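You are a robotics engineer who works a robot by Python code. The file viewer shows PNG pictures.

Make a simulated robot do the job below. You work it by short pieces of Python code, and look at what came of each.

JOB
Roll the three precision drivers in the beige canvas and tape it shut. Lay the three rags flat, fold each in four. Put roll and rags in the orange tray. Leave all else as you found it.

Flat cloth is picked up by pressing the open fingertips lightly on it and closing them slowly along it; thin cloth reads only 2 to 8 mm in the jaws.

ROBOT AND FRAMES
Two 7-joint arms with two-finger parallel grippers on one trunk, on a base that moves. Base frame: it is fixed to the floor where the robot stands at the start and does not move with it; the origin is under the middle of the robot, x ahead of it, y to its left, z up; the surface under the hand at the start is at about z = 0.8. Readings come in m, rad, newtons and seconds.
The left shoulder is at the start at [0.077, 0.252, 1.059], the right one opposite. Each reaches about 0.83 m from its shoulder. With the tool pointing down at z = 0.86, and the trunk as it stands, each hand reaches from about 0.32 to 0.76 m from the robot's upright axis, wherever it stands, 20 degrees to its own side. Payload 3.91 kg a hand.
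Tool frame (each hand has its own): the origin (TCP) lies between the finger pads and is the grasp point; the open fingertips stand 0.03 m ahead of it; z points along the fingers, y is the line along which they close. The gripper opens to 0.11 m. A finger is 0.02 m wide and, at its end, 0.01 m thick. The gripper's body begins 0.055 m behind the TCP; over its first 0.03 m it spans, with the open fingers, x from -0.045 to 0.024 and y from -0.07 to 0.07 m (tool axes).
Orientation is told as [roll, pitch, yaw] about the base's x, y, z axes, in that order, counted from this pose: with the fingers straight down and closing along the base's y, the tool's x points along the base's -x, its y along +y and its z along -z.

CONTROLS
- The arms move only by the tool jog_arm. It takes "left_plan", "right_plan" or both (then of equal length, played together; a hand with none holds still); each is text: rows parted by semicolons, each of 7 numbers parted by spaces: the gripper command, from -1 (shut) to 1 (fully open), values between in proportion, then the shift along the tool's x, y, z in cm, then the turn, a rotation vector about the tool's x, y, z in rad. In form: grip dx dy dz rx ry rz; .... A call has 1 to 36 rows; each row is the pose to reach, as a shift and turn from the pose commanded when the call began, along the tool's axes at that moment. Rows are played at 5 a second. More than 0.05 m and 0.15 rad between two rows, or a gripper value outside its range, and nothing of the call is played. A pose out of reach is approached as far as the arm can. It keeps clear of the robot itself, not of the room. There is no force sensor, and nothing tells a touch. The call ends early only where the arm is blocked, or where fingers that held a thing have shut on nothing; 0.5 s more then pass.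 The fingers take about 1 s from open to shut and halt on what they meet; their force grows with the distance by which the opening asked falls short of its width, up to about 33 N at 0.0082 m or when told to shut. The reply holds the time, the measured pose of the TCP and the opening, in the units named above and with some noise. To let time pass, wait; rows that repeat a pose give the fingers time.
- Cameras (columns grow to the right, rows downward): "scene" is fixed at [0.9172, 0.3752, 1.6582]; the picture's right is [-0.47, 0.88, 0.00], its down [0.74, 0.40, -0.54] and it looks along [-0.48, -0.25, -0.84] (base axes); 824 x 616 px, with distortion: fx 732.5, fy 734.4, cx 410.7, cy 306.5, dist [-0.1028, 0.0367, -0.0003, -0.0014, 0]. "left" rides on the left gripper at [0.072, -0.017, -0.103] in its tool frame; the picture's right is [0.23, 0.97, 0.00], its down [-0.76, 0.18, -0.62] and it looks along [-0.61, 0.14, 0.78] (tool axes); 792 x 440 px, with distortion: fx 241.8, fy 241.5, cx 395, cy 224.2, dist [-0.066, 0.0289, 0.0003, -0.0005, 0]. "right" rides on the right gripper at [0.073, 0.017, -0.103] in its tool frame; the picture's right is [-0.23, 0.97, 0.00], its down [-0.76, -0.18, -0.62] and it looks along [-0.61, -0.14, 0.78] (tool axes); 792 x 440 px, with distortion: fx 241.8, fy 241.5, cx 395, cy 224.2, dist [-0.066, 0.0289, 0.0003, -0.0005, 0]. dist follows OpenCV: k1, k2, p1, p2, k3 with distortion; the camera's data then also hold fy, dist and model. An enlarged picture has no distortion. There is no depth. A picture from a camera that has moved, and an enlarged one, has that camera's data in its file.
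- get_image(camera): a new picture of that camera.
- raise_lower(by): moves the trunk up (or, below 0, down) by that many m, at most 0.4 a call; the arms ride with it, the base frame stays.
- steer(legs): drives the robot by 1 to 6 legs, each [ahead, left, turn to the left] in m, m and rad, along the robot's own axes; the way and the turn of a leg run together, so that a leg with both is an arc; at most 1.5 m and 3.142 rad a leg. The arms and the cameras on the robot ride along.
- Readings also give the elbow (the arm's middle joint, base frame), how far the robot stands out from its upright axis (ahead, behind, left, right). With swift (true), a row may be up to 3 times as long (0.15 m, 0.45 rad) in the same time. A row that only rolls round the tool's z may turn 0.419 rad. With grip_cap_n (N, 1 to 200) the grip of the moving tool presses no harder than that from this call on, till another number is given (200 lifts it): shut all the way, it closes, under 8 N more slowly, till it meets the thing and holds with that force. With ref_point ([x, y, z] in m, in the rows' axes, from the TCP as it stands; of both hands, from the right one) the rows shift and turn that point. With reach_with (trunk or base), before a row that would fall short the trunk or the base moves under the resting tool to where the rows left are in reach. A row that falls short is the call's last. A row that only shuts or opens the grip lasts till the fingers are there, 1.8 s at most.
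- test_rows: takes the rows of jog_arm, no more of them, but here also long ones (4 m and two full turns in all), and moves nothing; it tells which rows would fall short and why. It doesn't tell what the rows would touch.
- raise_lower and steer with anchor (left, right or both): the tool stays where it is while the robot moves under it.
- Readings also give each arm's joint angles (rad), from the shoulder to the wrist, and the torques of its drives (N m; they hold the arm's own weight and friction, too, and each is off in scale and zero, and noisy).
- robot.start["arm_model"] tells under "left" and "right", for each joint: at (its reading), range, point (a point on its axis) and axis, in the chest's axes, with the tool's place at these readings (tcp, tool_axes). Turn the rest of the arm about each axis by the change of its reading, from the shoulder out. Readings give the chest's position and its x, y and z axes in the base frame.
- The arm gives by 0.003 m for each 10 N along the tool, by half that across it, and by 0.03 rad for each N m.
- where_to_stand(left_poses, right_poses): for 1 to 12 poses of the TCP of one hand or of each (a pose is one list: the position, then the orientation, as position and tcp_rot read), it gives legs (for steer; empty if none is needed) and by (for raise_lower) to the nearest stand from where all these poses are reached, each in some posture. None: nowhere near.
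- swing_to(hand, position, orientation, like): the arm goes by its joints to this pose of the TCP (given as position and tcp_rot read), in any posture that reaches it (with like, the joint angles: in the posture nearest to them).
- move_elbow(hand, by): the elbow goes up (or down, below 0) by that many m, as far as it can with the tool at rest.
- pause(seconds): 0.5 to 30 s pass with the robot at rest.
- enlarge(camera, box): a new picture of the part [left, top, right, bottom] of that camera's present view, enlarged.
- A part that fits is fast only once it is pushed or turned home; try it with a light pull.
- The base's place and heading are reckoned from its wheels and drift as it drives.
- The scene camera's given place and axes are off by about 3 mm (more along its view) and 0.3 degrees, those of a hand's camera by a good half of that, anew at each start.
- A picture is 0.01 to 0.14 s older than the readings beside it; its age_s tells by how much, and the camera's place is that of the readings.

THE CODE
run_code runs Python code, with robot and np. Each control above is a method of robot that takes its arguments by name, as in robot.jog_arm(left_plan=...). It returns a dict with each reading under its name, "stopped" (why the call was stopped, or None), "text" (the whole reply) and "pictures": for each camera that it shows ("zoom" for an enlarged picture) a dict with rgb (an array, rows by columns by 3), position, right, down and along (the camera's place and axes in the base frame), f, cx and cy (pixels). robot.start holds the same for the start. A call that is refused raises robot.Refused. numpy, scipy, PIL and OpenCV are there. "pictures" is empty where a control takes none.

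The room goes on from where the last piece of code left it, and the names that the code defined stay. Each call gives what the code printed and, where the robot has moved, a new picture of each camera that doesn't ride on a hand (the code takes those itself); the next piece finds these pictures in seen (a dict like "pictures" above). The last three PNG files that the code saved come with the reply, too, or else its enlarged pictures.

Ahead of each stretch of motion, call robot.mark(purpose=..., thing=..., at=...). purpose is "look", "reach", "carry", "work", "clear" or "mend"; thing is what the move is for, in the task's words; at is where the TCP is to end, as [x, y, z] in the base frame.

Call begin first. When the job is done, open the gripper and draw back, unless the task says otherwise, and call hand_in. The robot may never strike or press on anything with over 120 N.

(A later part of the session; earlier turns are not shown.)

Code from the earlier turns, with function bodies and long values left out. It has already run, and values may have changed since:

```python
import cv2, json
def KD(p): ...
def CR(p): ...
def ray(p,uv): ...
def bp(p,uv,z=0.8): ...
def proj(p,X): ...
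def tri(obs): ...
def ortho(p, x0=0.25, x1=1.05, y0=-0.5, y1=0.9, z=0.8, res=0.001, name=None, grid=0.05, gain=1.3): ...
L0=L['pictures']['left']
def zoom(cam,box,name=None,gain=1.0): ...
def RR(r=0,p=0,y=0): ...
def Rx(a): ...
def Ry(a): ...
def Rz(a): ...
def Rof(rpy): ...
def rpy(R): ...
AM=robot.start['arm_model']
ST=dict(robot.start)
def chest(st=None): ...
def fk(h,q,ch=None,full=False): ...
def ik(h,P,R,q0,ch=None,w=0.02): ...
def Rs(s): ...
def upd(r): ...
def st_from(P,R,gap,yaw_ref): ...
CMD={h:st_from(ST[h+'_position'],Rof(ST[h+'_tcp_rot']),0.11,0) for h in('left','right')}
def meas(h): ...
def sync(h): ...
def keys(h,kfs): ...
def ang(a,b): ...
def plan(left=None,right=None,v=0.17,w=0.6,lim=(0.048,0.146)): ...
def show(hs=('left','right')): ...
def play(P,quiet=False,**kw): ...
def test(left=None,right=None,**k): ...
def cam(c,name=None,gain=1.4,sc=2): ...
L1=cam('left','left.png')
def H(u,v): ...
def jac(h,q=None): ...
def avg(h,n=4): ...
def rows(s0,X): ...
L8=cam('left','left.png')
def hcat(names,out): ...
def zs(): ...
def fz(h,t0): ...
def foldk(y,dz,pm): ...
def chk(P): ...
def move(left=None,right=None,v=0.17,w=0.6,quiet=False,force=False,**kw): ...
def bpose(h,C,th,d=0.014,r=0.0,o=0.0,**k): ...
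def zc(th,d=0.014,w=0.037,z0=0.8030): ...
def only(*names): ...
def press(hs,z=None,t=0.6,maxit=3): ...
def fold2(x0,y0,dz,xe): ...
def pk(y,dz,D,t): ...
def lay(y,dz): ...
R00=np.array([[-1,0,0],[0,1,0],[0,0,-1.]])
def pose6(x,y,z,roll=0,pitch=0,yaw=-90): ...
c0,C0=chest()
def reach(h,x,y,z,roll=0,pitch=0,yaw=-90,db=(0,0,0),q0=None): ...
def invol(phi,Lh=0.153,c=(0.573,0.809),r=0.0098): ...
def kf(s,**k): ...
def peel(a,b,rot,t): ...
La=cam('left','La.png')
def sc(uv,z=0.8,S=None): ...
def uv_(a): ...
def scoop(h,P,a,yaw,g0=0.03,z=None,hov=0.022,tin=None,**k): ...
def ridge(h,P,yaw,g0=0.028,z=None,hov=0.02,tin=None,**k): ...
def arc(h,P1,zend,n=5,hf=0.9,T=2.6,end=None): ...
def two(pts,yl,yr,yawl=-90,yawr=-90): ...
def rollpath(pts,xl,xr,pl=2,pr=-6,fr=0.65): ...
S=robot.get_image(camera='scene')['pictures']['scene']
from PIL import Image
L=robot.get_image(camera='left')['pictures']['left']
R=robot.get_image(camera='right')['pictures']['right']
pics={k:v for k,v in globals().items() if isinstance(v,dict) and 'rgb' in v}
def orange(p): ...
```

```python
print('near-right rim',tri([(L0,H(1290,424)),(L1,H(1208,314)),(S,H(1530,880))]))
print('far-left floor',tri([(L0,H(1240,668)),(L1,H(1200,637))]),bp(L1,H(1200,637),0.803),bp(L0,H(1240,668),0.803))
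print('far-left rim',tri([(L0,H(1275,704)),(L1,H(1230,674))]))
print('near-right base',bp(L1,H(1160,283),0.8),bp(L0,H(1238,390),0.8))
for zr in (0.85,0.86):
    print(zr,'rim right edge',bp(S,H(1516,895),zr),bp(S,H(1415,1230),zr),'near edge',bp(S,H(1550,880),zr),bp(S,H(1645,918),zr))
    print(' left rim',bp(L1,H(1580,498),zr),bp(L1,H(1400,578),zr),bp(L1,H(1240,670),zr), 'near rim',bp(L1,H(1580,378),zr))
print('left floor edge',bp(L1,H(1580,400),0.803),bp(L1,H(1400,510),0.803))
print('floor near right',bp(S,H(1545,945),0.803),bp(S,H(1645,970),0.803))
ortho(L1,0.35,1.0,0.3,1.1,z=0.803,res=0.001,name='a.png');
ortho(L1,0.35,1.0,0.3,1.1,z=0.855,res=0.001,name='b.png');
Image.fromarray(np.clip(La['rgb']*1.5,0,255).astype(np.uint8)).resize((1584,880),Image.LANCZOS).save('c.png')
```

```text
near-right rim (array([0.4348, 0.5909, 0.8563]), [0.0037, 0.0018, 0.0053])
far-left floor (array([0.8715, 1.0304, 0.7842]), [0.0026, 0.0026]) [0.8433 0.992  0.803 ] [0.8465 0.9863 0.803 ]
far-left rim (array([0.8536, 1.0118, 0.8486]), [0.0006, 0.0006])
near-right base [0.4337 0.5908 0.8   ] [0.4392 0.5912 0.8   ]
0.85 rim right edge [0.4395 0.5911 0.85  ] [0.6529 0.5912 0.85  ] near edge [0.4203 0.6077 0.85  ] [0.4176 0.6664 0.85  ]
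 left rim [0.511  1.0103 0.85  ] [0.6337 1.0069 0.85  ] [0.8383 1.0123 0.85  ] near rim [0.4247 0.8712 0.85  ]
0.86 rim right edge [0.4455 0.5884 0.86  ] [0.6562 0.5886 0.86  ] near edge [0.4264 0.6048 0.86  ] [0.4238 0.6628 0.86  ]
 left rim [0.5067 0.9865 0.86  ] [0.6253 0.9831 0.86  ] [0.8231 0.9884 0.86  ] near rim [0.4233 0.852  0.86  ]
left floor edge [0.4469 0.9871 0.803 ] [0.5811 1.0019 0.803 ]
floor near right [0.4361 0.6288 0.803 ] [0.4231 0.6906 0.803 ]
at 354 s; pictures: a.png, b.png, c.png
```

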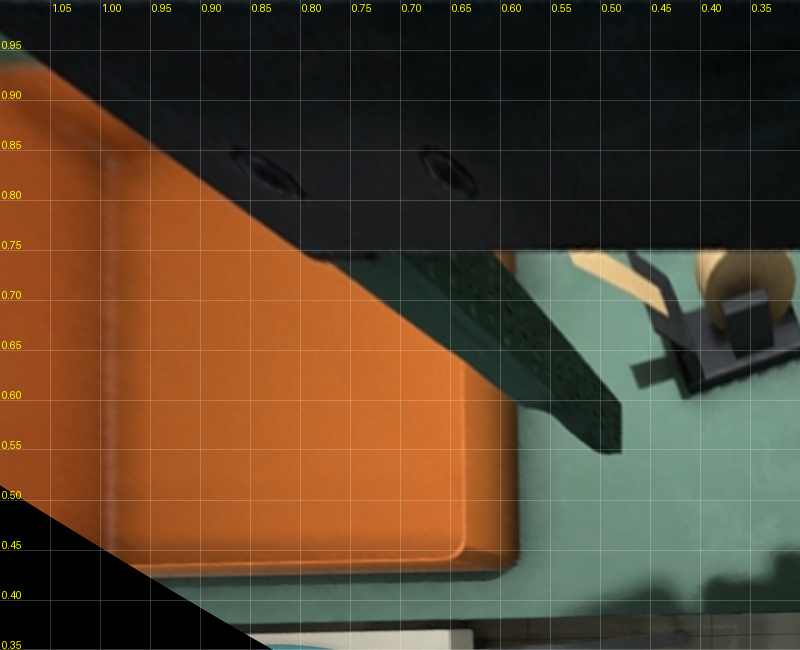

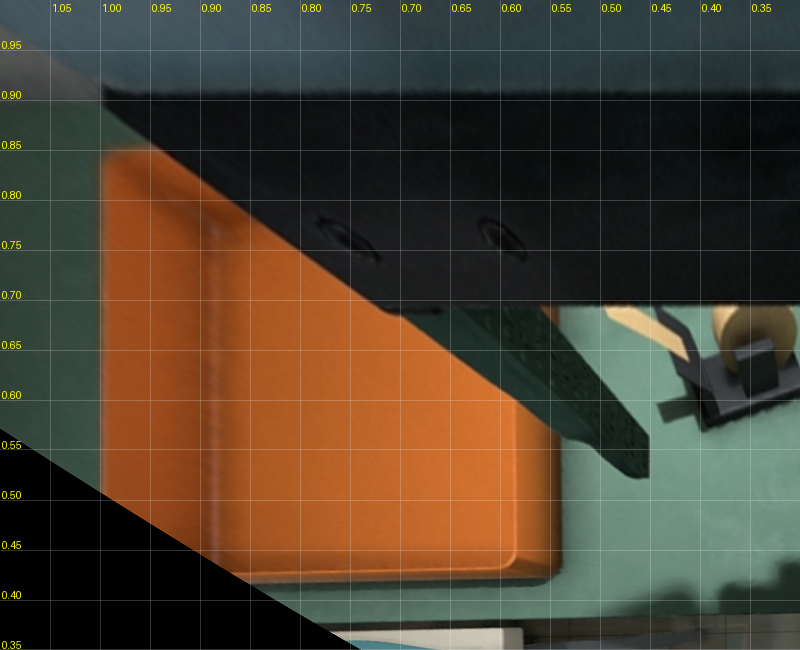

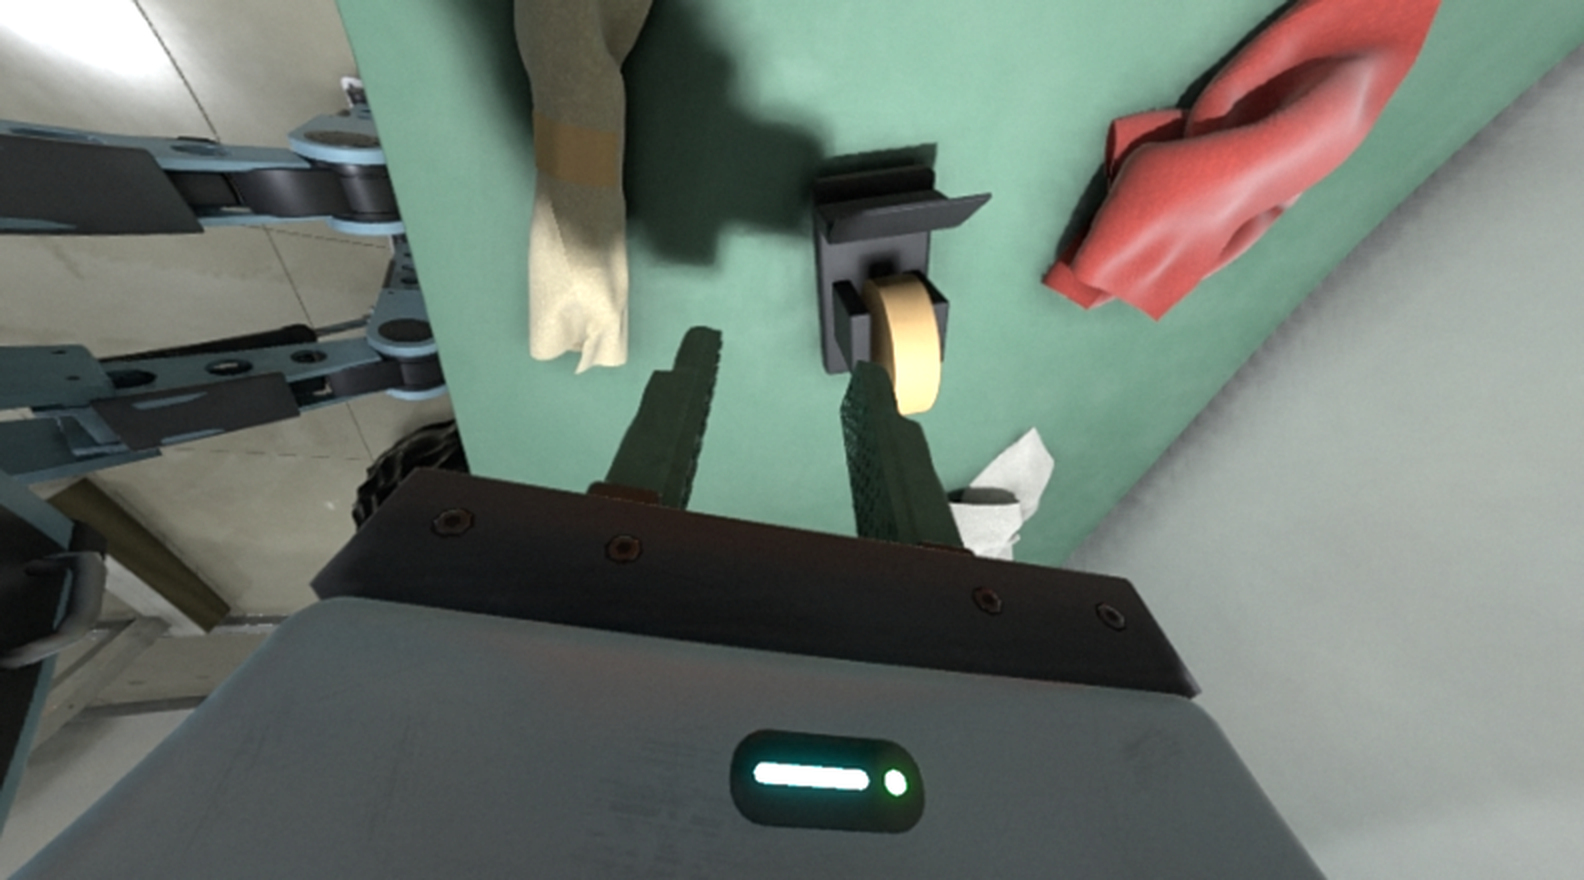

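```python
def hang(tip,psi,rho,th,yaw0=-180,**k):
    R=Rz(psi)@Rx(rho)@Ry(th)@Rz(yaw0)@R00
    s=st_from([0,0,0],R,0,yaw0+psi)
    return dict(tip=list(tip),roll=s[3],pitch=s[4],yaw=s[5],**k)
K1=[hang((0.622,0.163,0.865),0,-22,-8,t=0.8),hang((0.595,0.165,0.96),3,-8,-26,t=0.8),hang((0.56,0.24,1.09),25,-3,-36,t=1.2)]
K2=[hang((0.55,0.47,1.115),80,-8,-36,t=1.6),hang((0.70,0.69,1.10),122,-25,-30,t=1.6),hang((0.785,0.755,1.02),128,-38,-28,t=1.0)]
K3=[hang((0.775,0.745,0.965),128,-38,-28,t=0.6),hang((0.715,0.69,0.875),138,-32,-20,t=1.0),hang((0.675,0.657,0.83),152,-25,-10,t=0.6),hang((0.648,0.638,0.815),165,-20,-3,t=0.6)]
for k in K1+K2+K3: print(np.round(k['tip'],3),round(k['roll']),round(k['pitch']),round(k['yaw']))
test(left=K1+K2+K3)
```

```text
[0.622 0.163 0.865] -22 -9 -177
[0.595 0.165 0.96 ] -6 -27 -174
[0.56 0.24 1.09] 12 -34 -158
[0.55  0.47  1.115] 34 -15 -102
[0.7  0.69 1.1 ] 38 -3 -52
[0.785 0.755 1.02 ] 45 -11 -47
[0.775 0.745 0.965] 45 -11 -47
[0.715 0.69  0.875] 37 -6 -38
[0.675 0.657 0.83 ] 27 -3 -26
[0.648 0.638 0.815] 20 -2 -15
49 rows: left hand would fall short: row 16, 17, 18, 24, 25, 26, 27 (row 16: joint 1, 6 at its end (1 is at the shoulder); short by 0.025 m and 0.105 rad; another posture of the arm reaches the last pose; with reach_with the robot looks for a place from which the rows are in reach)
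at 354 s; pictures: scene
```

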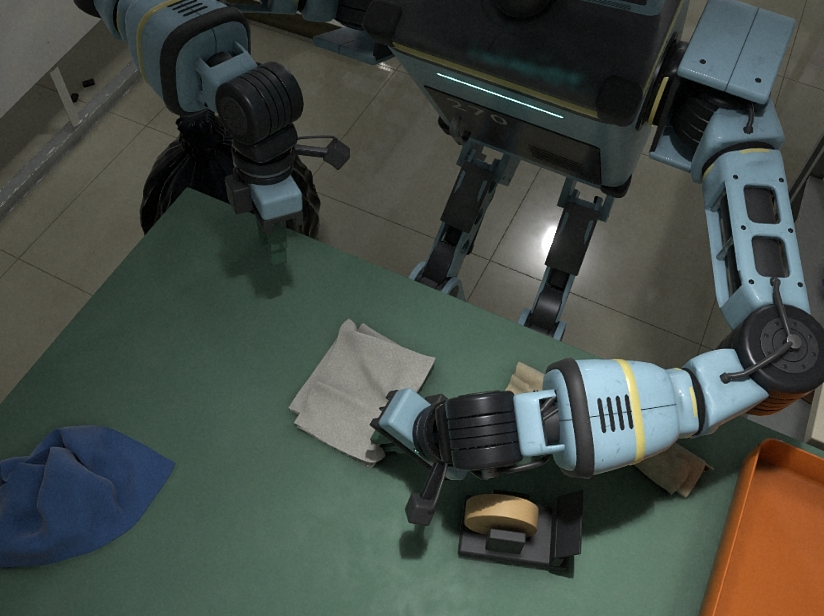

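```python
def ikpath(h,K,ch=None,step=1,verbose=True):
    X=plan(**{h:K})[h];q=np.array(ST[h+'_joint angles']);bad=[]
    for i,s in enumerate(X[::step]):
        q,e,a=ik(h,s[:3],Rs(s),q,ch or (c0,C0),w=0.005)
        if e>0.001 or a>0.01: bad.append((i*step,e,a))
        if verbose: print(i*step,np.round(s[:6],2),np.round(q,2),e,a)
    return bad
print(np.round(AM['left']['range'],2),c0)
K2=[hang((0.60,0.47,1.12),70,-22,-36,t=1.6),hang((0.70,0.68,1.09),120,-35,-25,t=1.6),hang((0.775,0.745,1.01),128,-42,-20,t=1.0)]
K3=[hang((0.768,0.738,0.965),128,-42,-20,t=0.6),hang((0.715,0.69,0.875),138,-34,-18,t=1.0),hang((0.675,0.657,0.83),152,-25,-10,t=0.6),hang((0.648,0.638,0.815),165,-20,-3,t=0.6)]
print(ikpath('left',K1+K2+K3,step=2))
test(left=K1+K2+K3)
```

```text
[[-1.15  2.97]
 [-0.4   2.57]
 [-2.57  2.57]
 [ 0.03  2.51]
 [-2.86  2.86]
 [-2.01  2.01]
 [-3.    3.  ]] [0.1201 0.1326 1.0675]
0 [   0.63    0.19    0.83  -35.      2.   -180.  ] [ 1.95  0.54 -1.49  1.5   1.83 -1.08 -2.3 ] 0.0 0.0
2 [   0.63    0.18    0.86  -29.45   -2.08 -178.57] [ 2.04  0.52 -1.53  1.56  1.73 -1.1  -2.15] 0.0 0.0
4 [   0.62    0.17    0.89  -21.77   -8.62 -176.78] [ 2.16  0.49 -1.57  1.66  1.61 -1.17 -1.95] 0.0 0.0
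6 [   0.6     0.17    0.94  -13.73  -18.2  -175.45] [ 2.3   0.46 -1.6   1.8   1.47 -1.28 -1.73] 0.0 0.0
8 [   0.58    0.17    0.99   -5.85  -26.53 -173.77] [ 2.44  0.41 -1.6   1.89  1.4  -1.42 -1.54] 0.0 0.0
10 [   0.57    0.18    1.04    0.86  -30.39 -170.22] [ 2.56  0.38 -1.58  1.91  1.46 -1.57 -1.44] 0.0 0.0
12 [   0.55    0.2     1.09    6.96  -33.19 -164.62] [ 2.67  0.4  -1.56  1.92  1.52 -1.7  -1.35] 0.0 0.0
14 [   0.54    0.23    1.11   12.12  -34.28 -157.78] [ 2.74  0.43 -1.56  1.93  1.56 -1.79 -1.26] 0.0 0.0
16 [   0.55    0.28    1.13   16.35  -34.18 -148.7 ] [ 2.77  0.51 -1.58  1.94  1.56 -1.85 -1.18] 0.0 0.0
18 [   0.56    0.33    1.13   20.03  -33.91 -136.87] [ 2.78  0.63 -1.61  1.95  1.52 -1.89 -1.09] 0.0 0.0
20 [   0.57    0.4     1.14   23.39  -33.49 -123.75] [ 2.79  0.76 -1.64  1.94  1.44 -1.91 -1.01] 0.0 0.0
22 [   0.59    0.46    1.14   26.66  -32.93 -110.78] [ 2.79  0.86 -1.68  1.89  1.36 -1.91 -0.94] 0.0 0.0
24 [  0.61   0.51   1.14  30.15 -30.22 -96.3 ] [ 2.77  0.92 -1.71  1.79  1.27 -1.9  -0.86] 0.0 0.0
26 [  0.63   0.57   1.13  33.68 -25.07 -80.19] [ 2.74  0.92 -1.75  1.6   1.2  -1.88 -0.79] 0.0 0.0
28 [  0.66   0.62   1.12  36.72 -20.08 -66.26] [ 2.69  0.88 -1.78  1.37  1.13 -1.82 -0.74] 0.0 0.0
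30 [  0.69   0.66   1.11  38.75 -17.84 -58.32] [ 2.63  0.82 -1.81  1.15  1.08 -1.73 -0.75] 0.0 0.0
32 [  0.73   0.7    1.09  40.04 -19.37 -55.01] [ 2.55  0.75 -1.82  0.93  1.04 -1.57 -0.76] 0.0 0.0
34 [  0.76   0.72   1.05  40.91 -21.74 -52.95] [ 2.44  0.67 -1.81  0.7   1.03 -1.4  -0.76] 0.0 0.0
36 [  0.77   0.72   1.02  41.04 -22.2  -52.65] [ 2.39  0.69 -1.82  0.72  1.02 -1.35 -0.71] 0.0 0.0
38 [  0.76   0.72   0.99  41.04 -22.2  -52.65] [ 2.36  0.74 -1.83  0.84  1.   -1.35 -0.61] 0.0 0.0
40 [  0.75   0.7    0.95  40.29 -18.7  -49.63] [ 2.32  0.78 -1.84  0.95  1.   -1.4  -0.51] 0.0 0.0
42 [  0.72   0.68   0.92  38.31 -11.95 -43.02] [ 2.28  0.8  -1.84  1.05  1.04 -1.48 -0.38] 0.0 0.0
44 [  0.7    0.66   0.88  34.32  -6.45 -35.53] [ 2.24  0.84 -1.83  1.14  1.11 -1.53 -0.25] 0.0 0.0
46 [  0.67   0.64   0.86  26.68  -2.7  -26.42] [ 2.2   0.89 -1.78  1.23  1.21 -1.55 -0.09] 0.0 0.0
48 [  0.65   0.63   0.85  21.34  -2.36 -17.28] [ 2.18  0.97 -1.75  1.34  1.27 -1.54  0.1 ] 0.0 0.0
[]
49 rows: every row is in reach
at 354 s; pictures: scene
```

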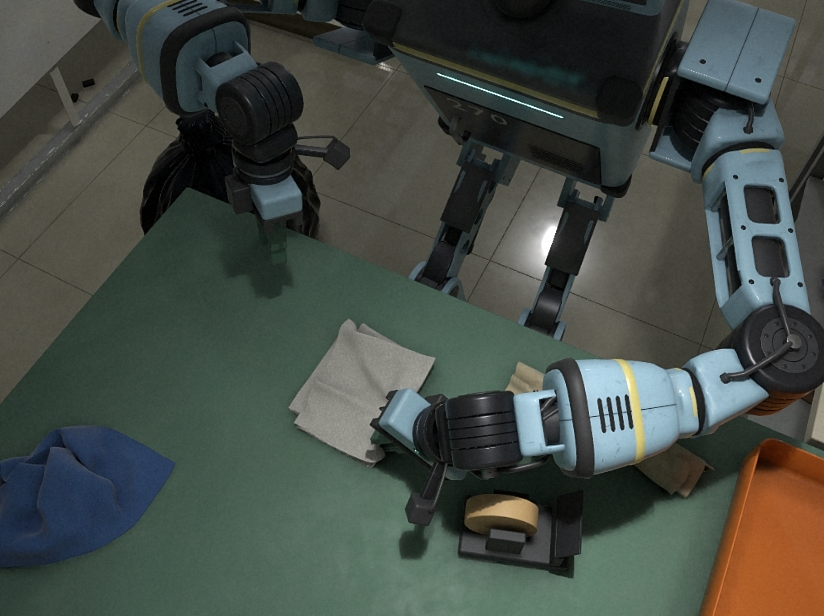

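```python
robot.mark(purpose='carry',thing='folded white rag',at=[0.65,0.63,0.845])
move(left=K1)
S=cam('scene','s.png',1.3,1.5); L=cam('left','l.png',1.3,1.5); R=cam('right','r.png',1.3,1)
```

```text
rows 14 t 357.2
left meas [   0.5434    0.2338    1.1144   12.1308  -34.3163 -157.7757    0.0048] 
   err mm [-0.1  0.1  0.2] deg [ 0. -0.  0.] q [2.768, 0.433, -1.573, 1.92, 1.576, -1.782, -1.269] tau [10.24, 1.29, 8.33, -3.13, -0.37, -0.23, 0.13]
at 358 s; pictures: scene, s.png, l.png, r.png
```

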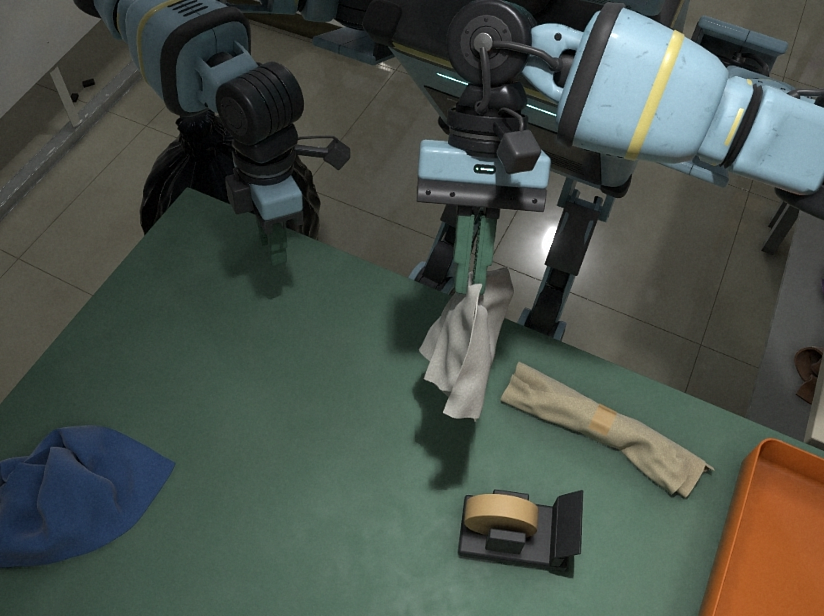

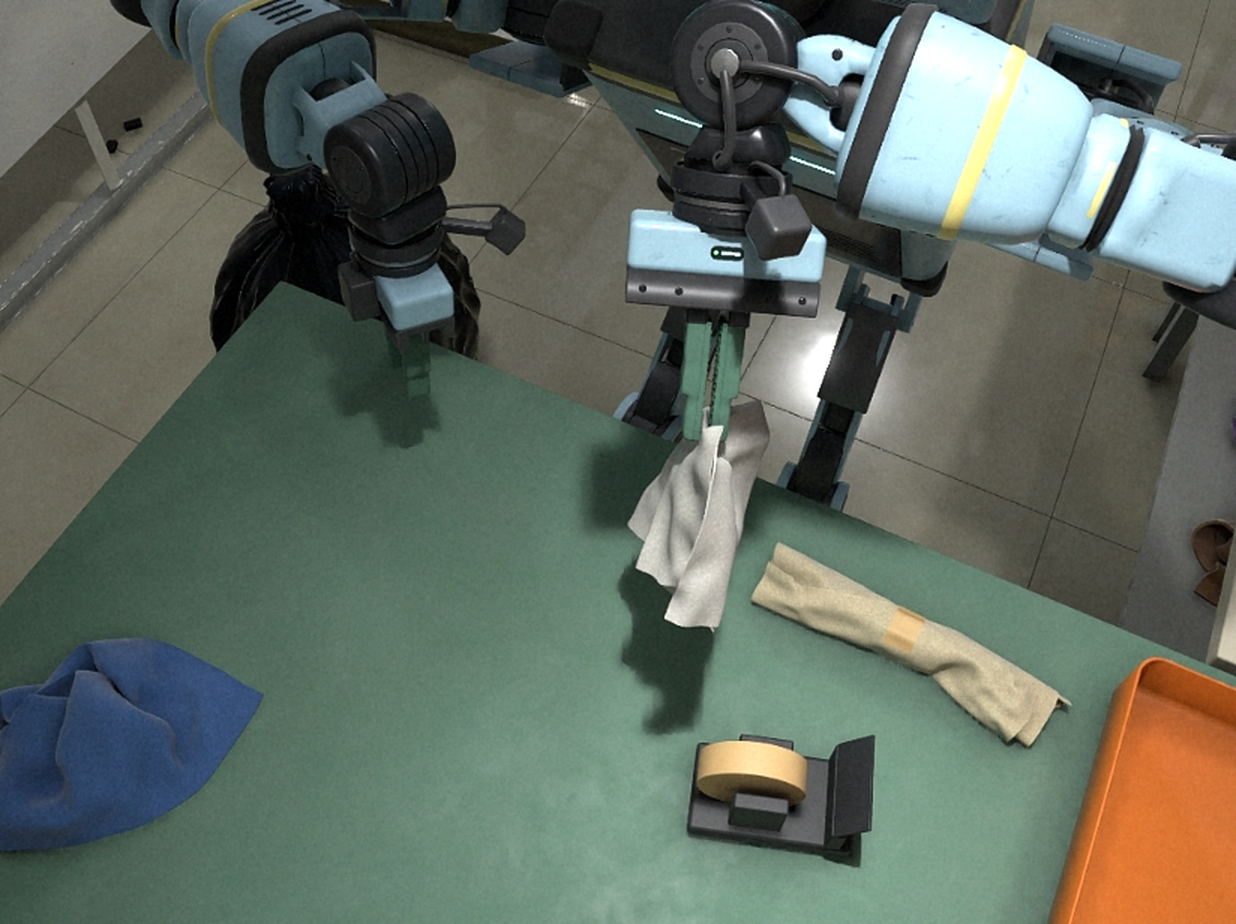

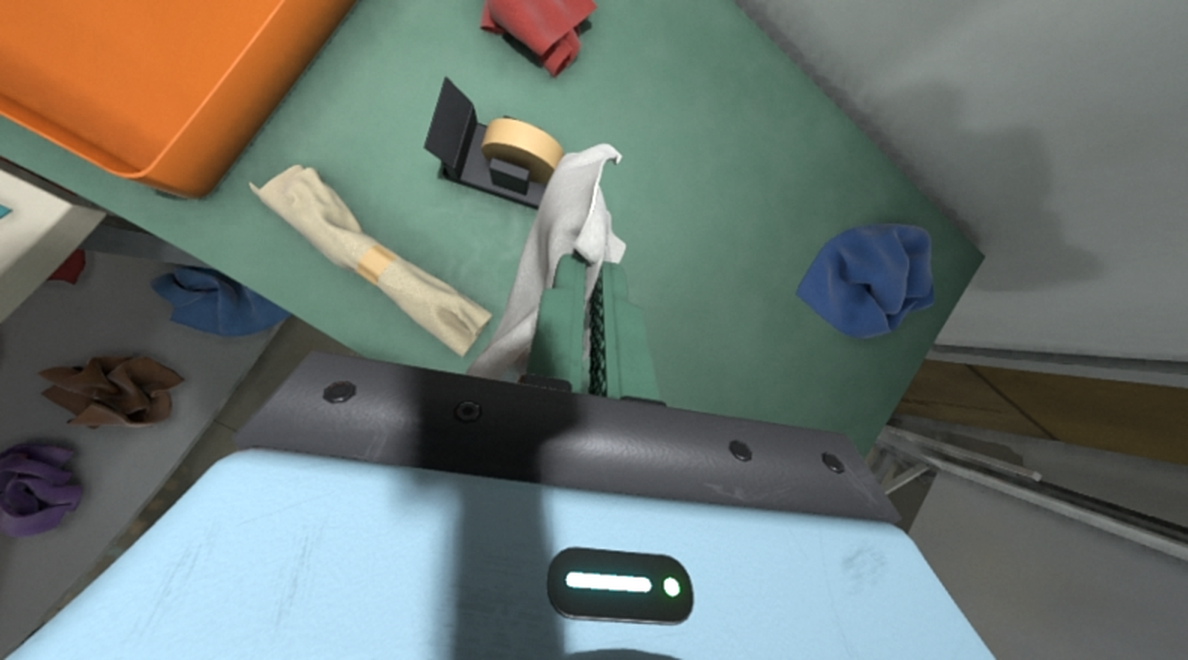

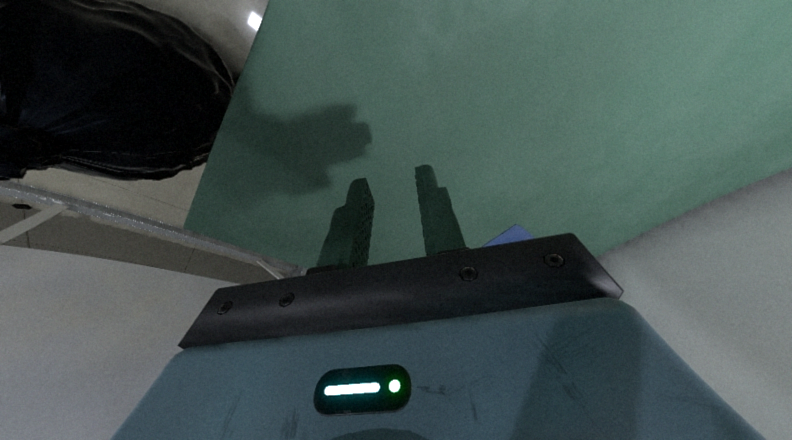

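```python
Z=zoom('scene',(370,230,590,450),'z.png',1.3)
Z2=zoom('left',(280,70,500,290),'z2.png',1.2)
Lb=L
print(tri([(S,(475,418)),(L,(410/1.0,104))]))
print(tri([(S,(510,268)),(L,(312,250))]))
print(tri([(S,(420,349)),(L,(416,166))]))
```

```text
(array([0.6396, 0.28  , 1.0198]), [0.0148, 0.0148])
(array([0.4917, 0.2597, 1.0608]), [0.0012, 0.0012])
(array([0.5989, 0.2222, 1.0276]), [0.0063, 0.0063])
at 358 s; pictures: z.png, z2.png
```

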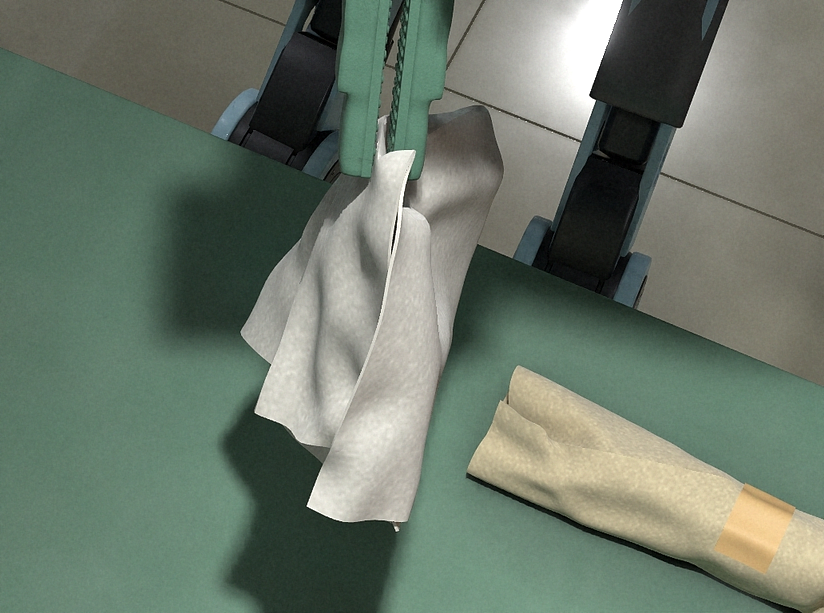

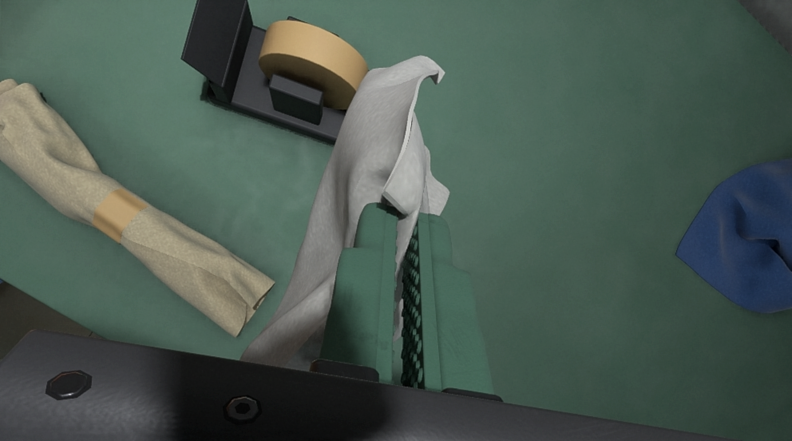

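```python
move(left=K2)
L=cam('left','l.png',1.2,2)
```

```text
rows 21 t 362.7
left meas [  0.7672   0.7248   1.0302  41.1684 -22.1675 -52.7681   0.0048] 
   err mm [ 0.7 -0.5 -0.7] deg [ 0.1  0.  -0.1] q [2.409, 0.663, -1.798, 0.667, 1.016, -1.368, -0.754] tau [14.78, -3.24, 5.11, -1.31, -0.55, 0.38, 0.11]
at 363 s; pictures: scene, l.png
```

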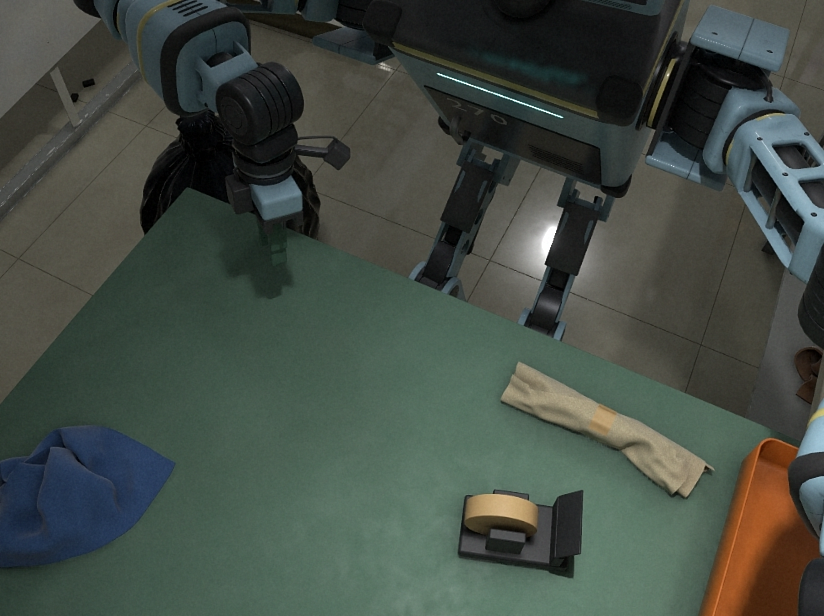

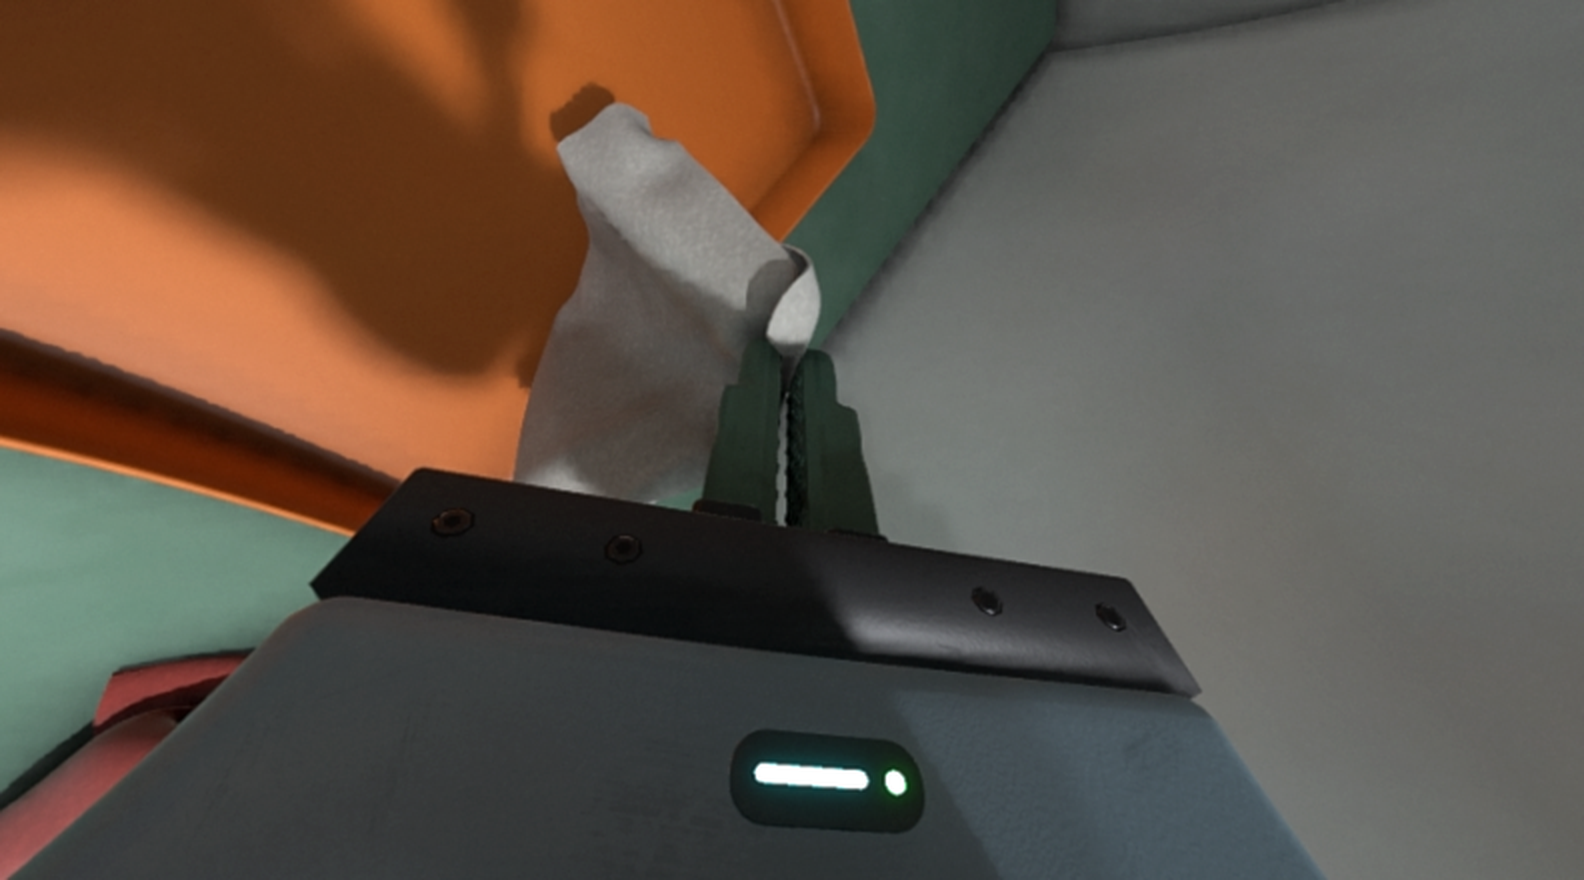

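```python
print('right rim',bp(L,H(0,437),0.855),bp(L,H(350,533),0.855))
print('right floor edge',bp(L,H(0,335),0.803),bp(L,H(390,485),0.803))
print('far-left floor',bp(L,H(820,125),0.803),'rim',bp(L,H(874,125),0.855), 'far rim',bp(L,H(780,238),0.855))
print('rag low',bp(L,H(560,145),0.82),bp(L,H(620,103),0.82),bp(L,H(560,145),0.84),bp(L,H(620,103),0.84), 'shadow',bp(L,H(560,125),0.803),bp(L,H(595,85),0.803))
print(L['position'])
```

```text
right rim [0.6902 0.5917 0.855 ] [0.7744 0.5931 0.855 ]
right floor edge [0.6755 0.6036 0.803 ] [0.7932 0.6045 0.803 ]
far-left floor [0.8412 0.9942 0.803 ] rim [0.8444 0.9947 0.855 ] far rim [0.8475 0.8727 0.855 ]
rag low [0.7321 0.8004 0.82  ] [0.7365 0.8432 0.82  ] [0.728  0.7929 0.84  ] [0.7321 0.8328 0.84  ] shadow [0.7289 0.8138 0.803 ] [0.7262 0.8449 0.803 ]
[0.6737 0.6924 1.1102]
at 363 s; pictures: none, as the robot has not moved
```

```python
print(bp(L,H(565,305),0.82),bp(L,H(565,305),0.85))
K3=[hang((0.782,0.785,0.985),132,-44,-20,t=0.8),hang((0.765,0.768,0.94),134,-42,-19,t=0.6),hang((0.71,0.715,0.865),142,-35,-15,t=1.0),hang((0.668,0.675,0.828),155,-27,-8,t=0.6),hang((0.635,0.648,0.816),168,-21,-3,t=0.8)]
print(ikpath('left',K3,step=2))
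test(left=K3)
```

```text
[0.7898 0.742  0.82  ] [0.7778 0.7369 0.85  ]
0 [  0.77   0.73   1.03  41.04 -22.2  -52.65] [ 2.4   0.67 -1.8   0.67  1.02 -1.36 -0.75] 0.0 0.0
2 [  0.77   0.75   1.02  42.7  -21.73 -50.62] [ 2.35  0.6  -1.8   0.47  1.02 -1.28 -0.81] 0.0 0.0
4 [  0.77   0.76   1.01  43.71 -20.76 -48.25] [ 2.29  0.48 -1.77  0.19  1.04 -1.18 -0.9 ] 0.0006 0.002
6 [  0.77   0.76   0.98  42.98 -19.14 -46.65] [ 2.23  0.4  -1.75  0.03  1.07 -1.16 -0.94] 0.0045 0.019
8 [  0.75   0.74   0.95  41.63 -16.75 -44.43] [ 2.19  0.39 -1.75  0.03  1.09 -1.22 -0.9 ] 0.0134 0.059
10 [  0.73   0.72   0.92  39.55 -13.45 -41.09] [ 2.16  0.37 -1.76  0.03  1.13 -1.29 -0.85] 0.0235 0.107
12 [  0.71   0.7    0.89  36.58  -9.83 -36.5 ] [ 2.12  0.36 -1.77  0.03  1.19 -1.38 -0.8 ] 0.0336 0.156
14 [  0.68   0.67   0.86  30.64  -5.68 -28.32] [ 2.1   0.36 -1.77  0.03  1.29 -1.49 -0.71] 0.0433 0.205
16 [  0.66   0.65   0.85  25.58  -3.14 -20.25] [ 2.08  0.36 -1.79  0.03  1.4  -1.57 -0.61] 0.0514 0.244
18 [  0.64   0.64   0.84  21.9   -1.66 -13.26] [ 2.08  0.37 -1.84  0.03  1.51 -1.64 -0.51] 0.0583 0.276
[(6, np.float64(0.0045), np.float64(0.019)), (8, np.float64(0.0134), np.float64(0.059)), (10, np.float64(0.0235), np.float64(0.107)), (12, np.float64(0.0336), np.float64(0.156)), (14, np.float64(0.0433), np.float64(0.205)), (16, np.float64(0.0514), np.float64(0.244)), (18, np.float64(0.0583), np.float64(0.276))]
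19 rows: every row is in reach
at 363 s; pictures: scene
```

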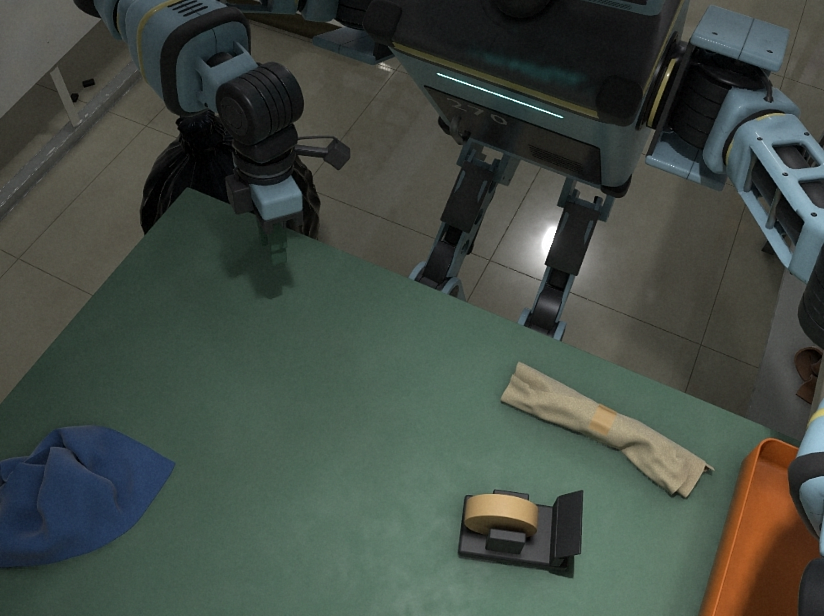

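```python
K3=[hang((0.772,0.778,0.985),133,-49,-18,t=0.8),hang((0.757,0.762,0.94),135,-46,-17,t=0.6),hang((0.705,0.712,0.865),143,-37,-14,t=1.0),hang((0.664,0.674,0.828),155,-28,-8,t=0.6),hang((0.630,0.648,0.816),168,-21,-3,t=0.8)]
b=ikpath('left',K3,step=2)
if not b:
    move(left=K3)
    L=cam('left','l.png',1.2,2)
```

```text
0 [  0.77   0.73   1.03  41.04 -22.2  -52.65] [ 2.4   0.67 -1.8   0.67  1.02 -1.36 -0.75] 0.0 0.0
2 [  0.77   0.74   1.02  43.91 -25.09 -51.71] [ 2.38  0.71 -1.82  0.71  0.96 -1.31 -0.66] 0.0 0.0
4 [  0.76   0.76   1.    45.69 -26.73 -50.17] [ 2.35  0.74 -1.83  0.76  0.92 -1.27 -0.56] 0.0 0.0
6 [  0.75   0.75   0.98  44.7  -24.56 -48.29] [ 2.33  0.78 -1.84  0.84  0.92 -1.3  -0.49] 0.0 0.0
8 [  0.74   0.73   0.95  43.03 -20.99 -45.5 ] [ 2.3   0.82 -1.84  0.95  0.94 -1.34 -0.42] 0.0 0.0
10 [  0.72   0.71   0.92  40.82 -16.39 -41.47] [ 2.27  0.85 -1.84  1.06  0.97 -1.4  -0.33] 0.0 0.0
12 [  0.7    0.69   0.89  37.73 -11.54 -36.25] [ 2.24  0.89 -1.83  1.16  1.01 -1.47 -0.22] 0.0 0.0
14 [  0.67   0.67   0.86  31.68  -6.43 -28.24] [ 2.21  0.94 -1.8   1.26  1.11 -1.51 -0.09] 0.0 0.0
16 [  0.65   0.65   0.85  26.25  -3.42 -20.34] [ 2.19  0.98 -1.77  1.35  1.19 -1.54  0.05] 0.0 0.0
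18 [  0.63   0.64   0.84  22.04  -1.7  -13.29] [ 2.18  1.03 -1.75  1.41  1.25 -1.56  0.18] 0.0 0.0
rows 19 t 367.6
left meas [  0.6295   0.6365   0.8433  21.2094  -1.2355 -11.9784   0.0046] 
   err mm [ 0.2 -0.7 -0.7] deg [ 0.1  0.2 -0.3] q [2.182, 1.035, -1.733, 1.431, 1.26, -1.573, 0.206] tau [11.5, -0.92, 9.71, -0.85, -0.13, -0.25, 0.05]
at 368 s; pictures: scene, l.png
```

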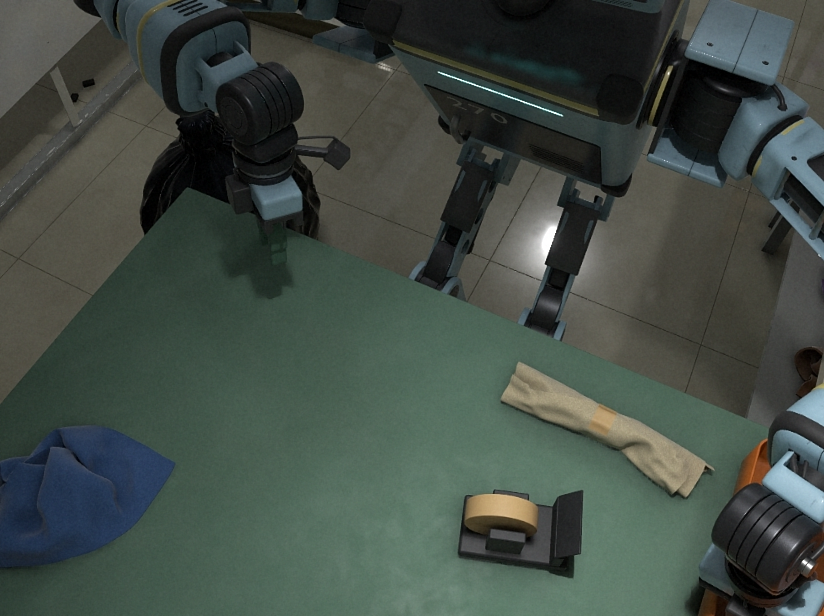

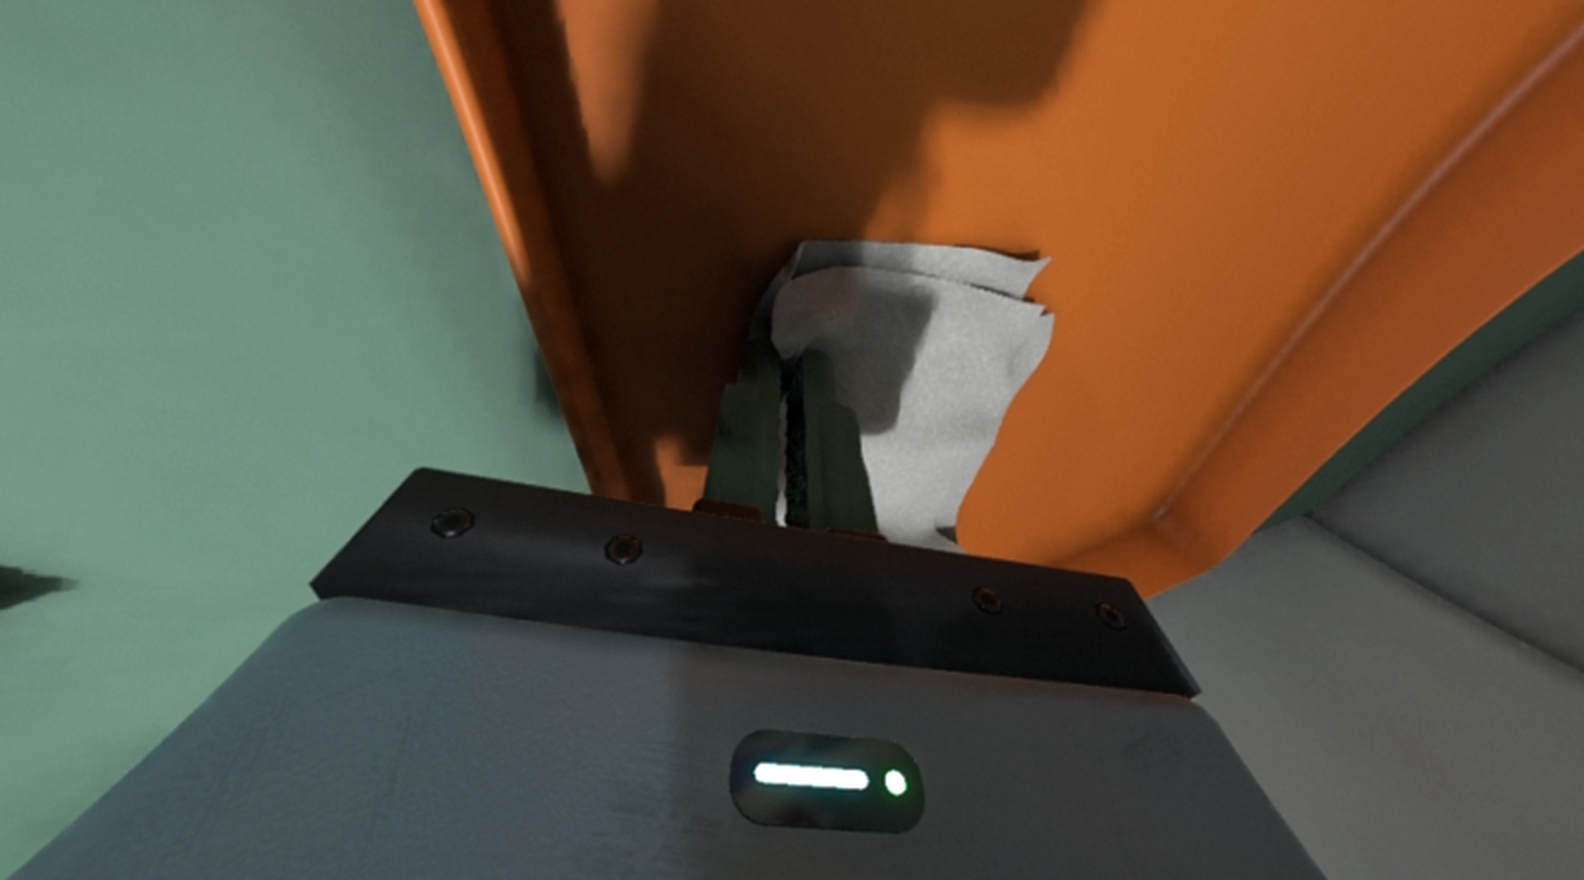

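```python
robot.mark(purpose='clear',thing='folded white rag',at=[0.66,0.60,0.96])
K=[dict(g=0.017,dz=-0.002,t=0.6),dict(dy=-0.011,dz=0.005,dx=-0.002,t=0.4),dict(dz=0.035,dy=-0.004,t=0.4),dict(p=[0.66,0.59,0.96],roll=12,pitch=-10,yaw=-8,g=0.03,t=0.8)]
move(left=K,quiet=True)
robot.mark(purpose='reach',thing='red rag',at=[0.71,0.48,1.0])
move(left=[dict(p=[0.71,0.49,1.01],roll=0,pitch=-22,yaw=0,g=0.032,t=1.0)])
L=cam('left','l.png',1.2,2)
```

```text
rows 5 t 372.4
left meas [  0.7112   0.4893   1.0091   0.0507 -21.8299  -0.1596   0.0307] 
   err mm [ 1.2 -0.7 -0.9] deg [ 0.1  0.2 -0.2] q [2.375, 0.859, -1.527, 1.388, 1.489, -1.485, 0.524] tau [12.3, -1.9, 10.08, -0.88, -0.03, 0.41, 0.02]
at 372 s; pictures: scene, l.png
```

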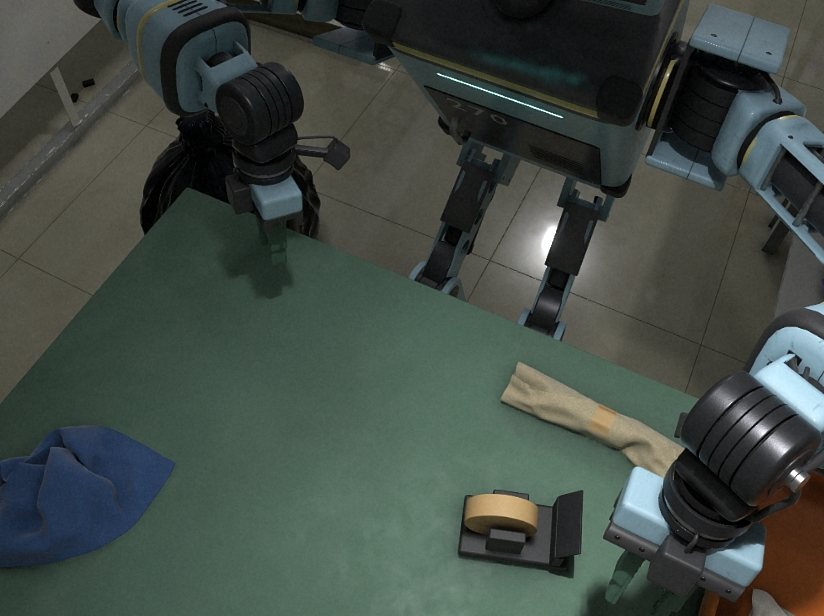

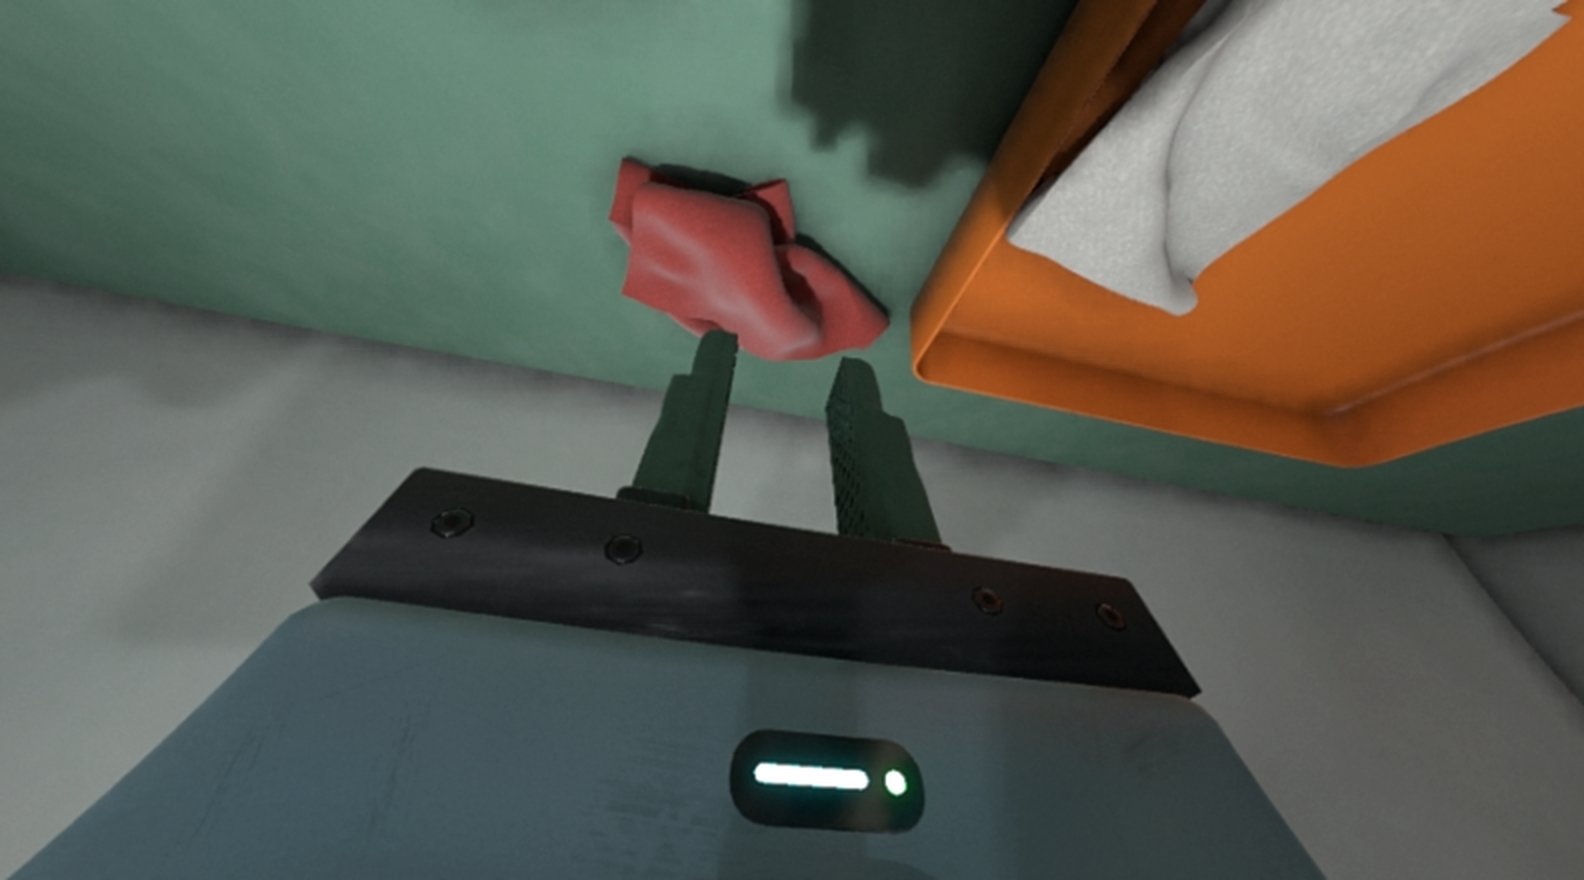

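```python
Lc=L
ortho(L,0.55,1.0,0.3,0.9,z=0.806,res=0.0006,name='a.png',gain=1.2);
Z=zoom('left',(290,60,460,190),'z.png',1.4)
Z2=zoom('left',(490,0,790,170),'z2.png',1.1)
```

```text
at 372 s; pictures: a.png, z.png, z2.png
```

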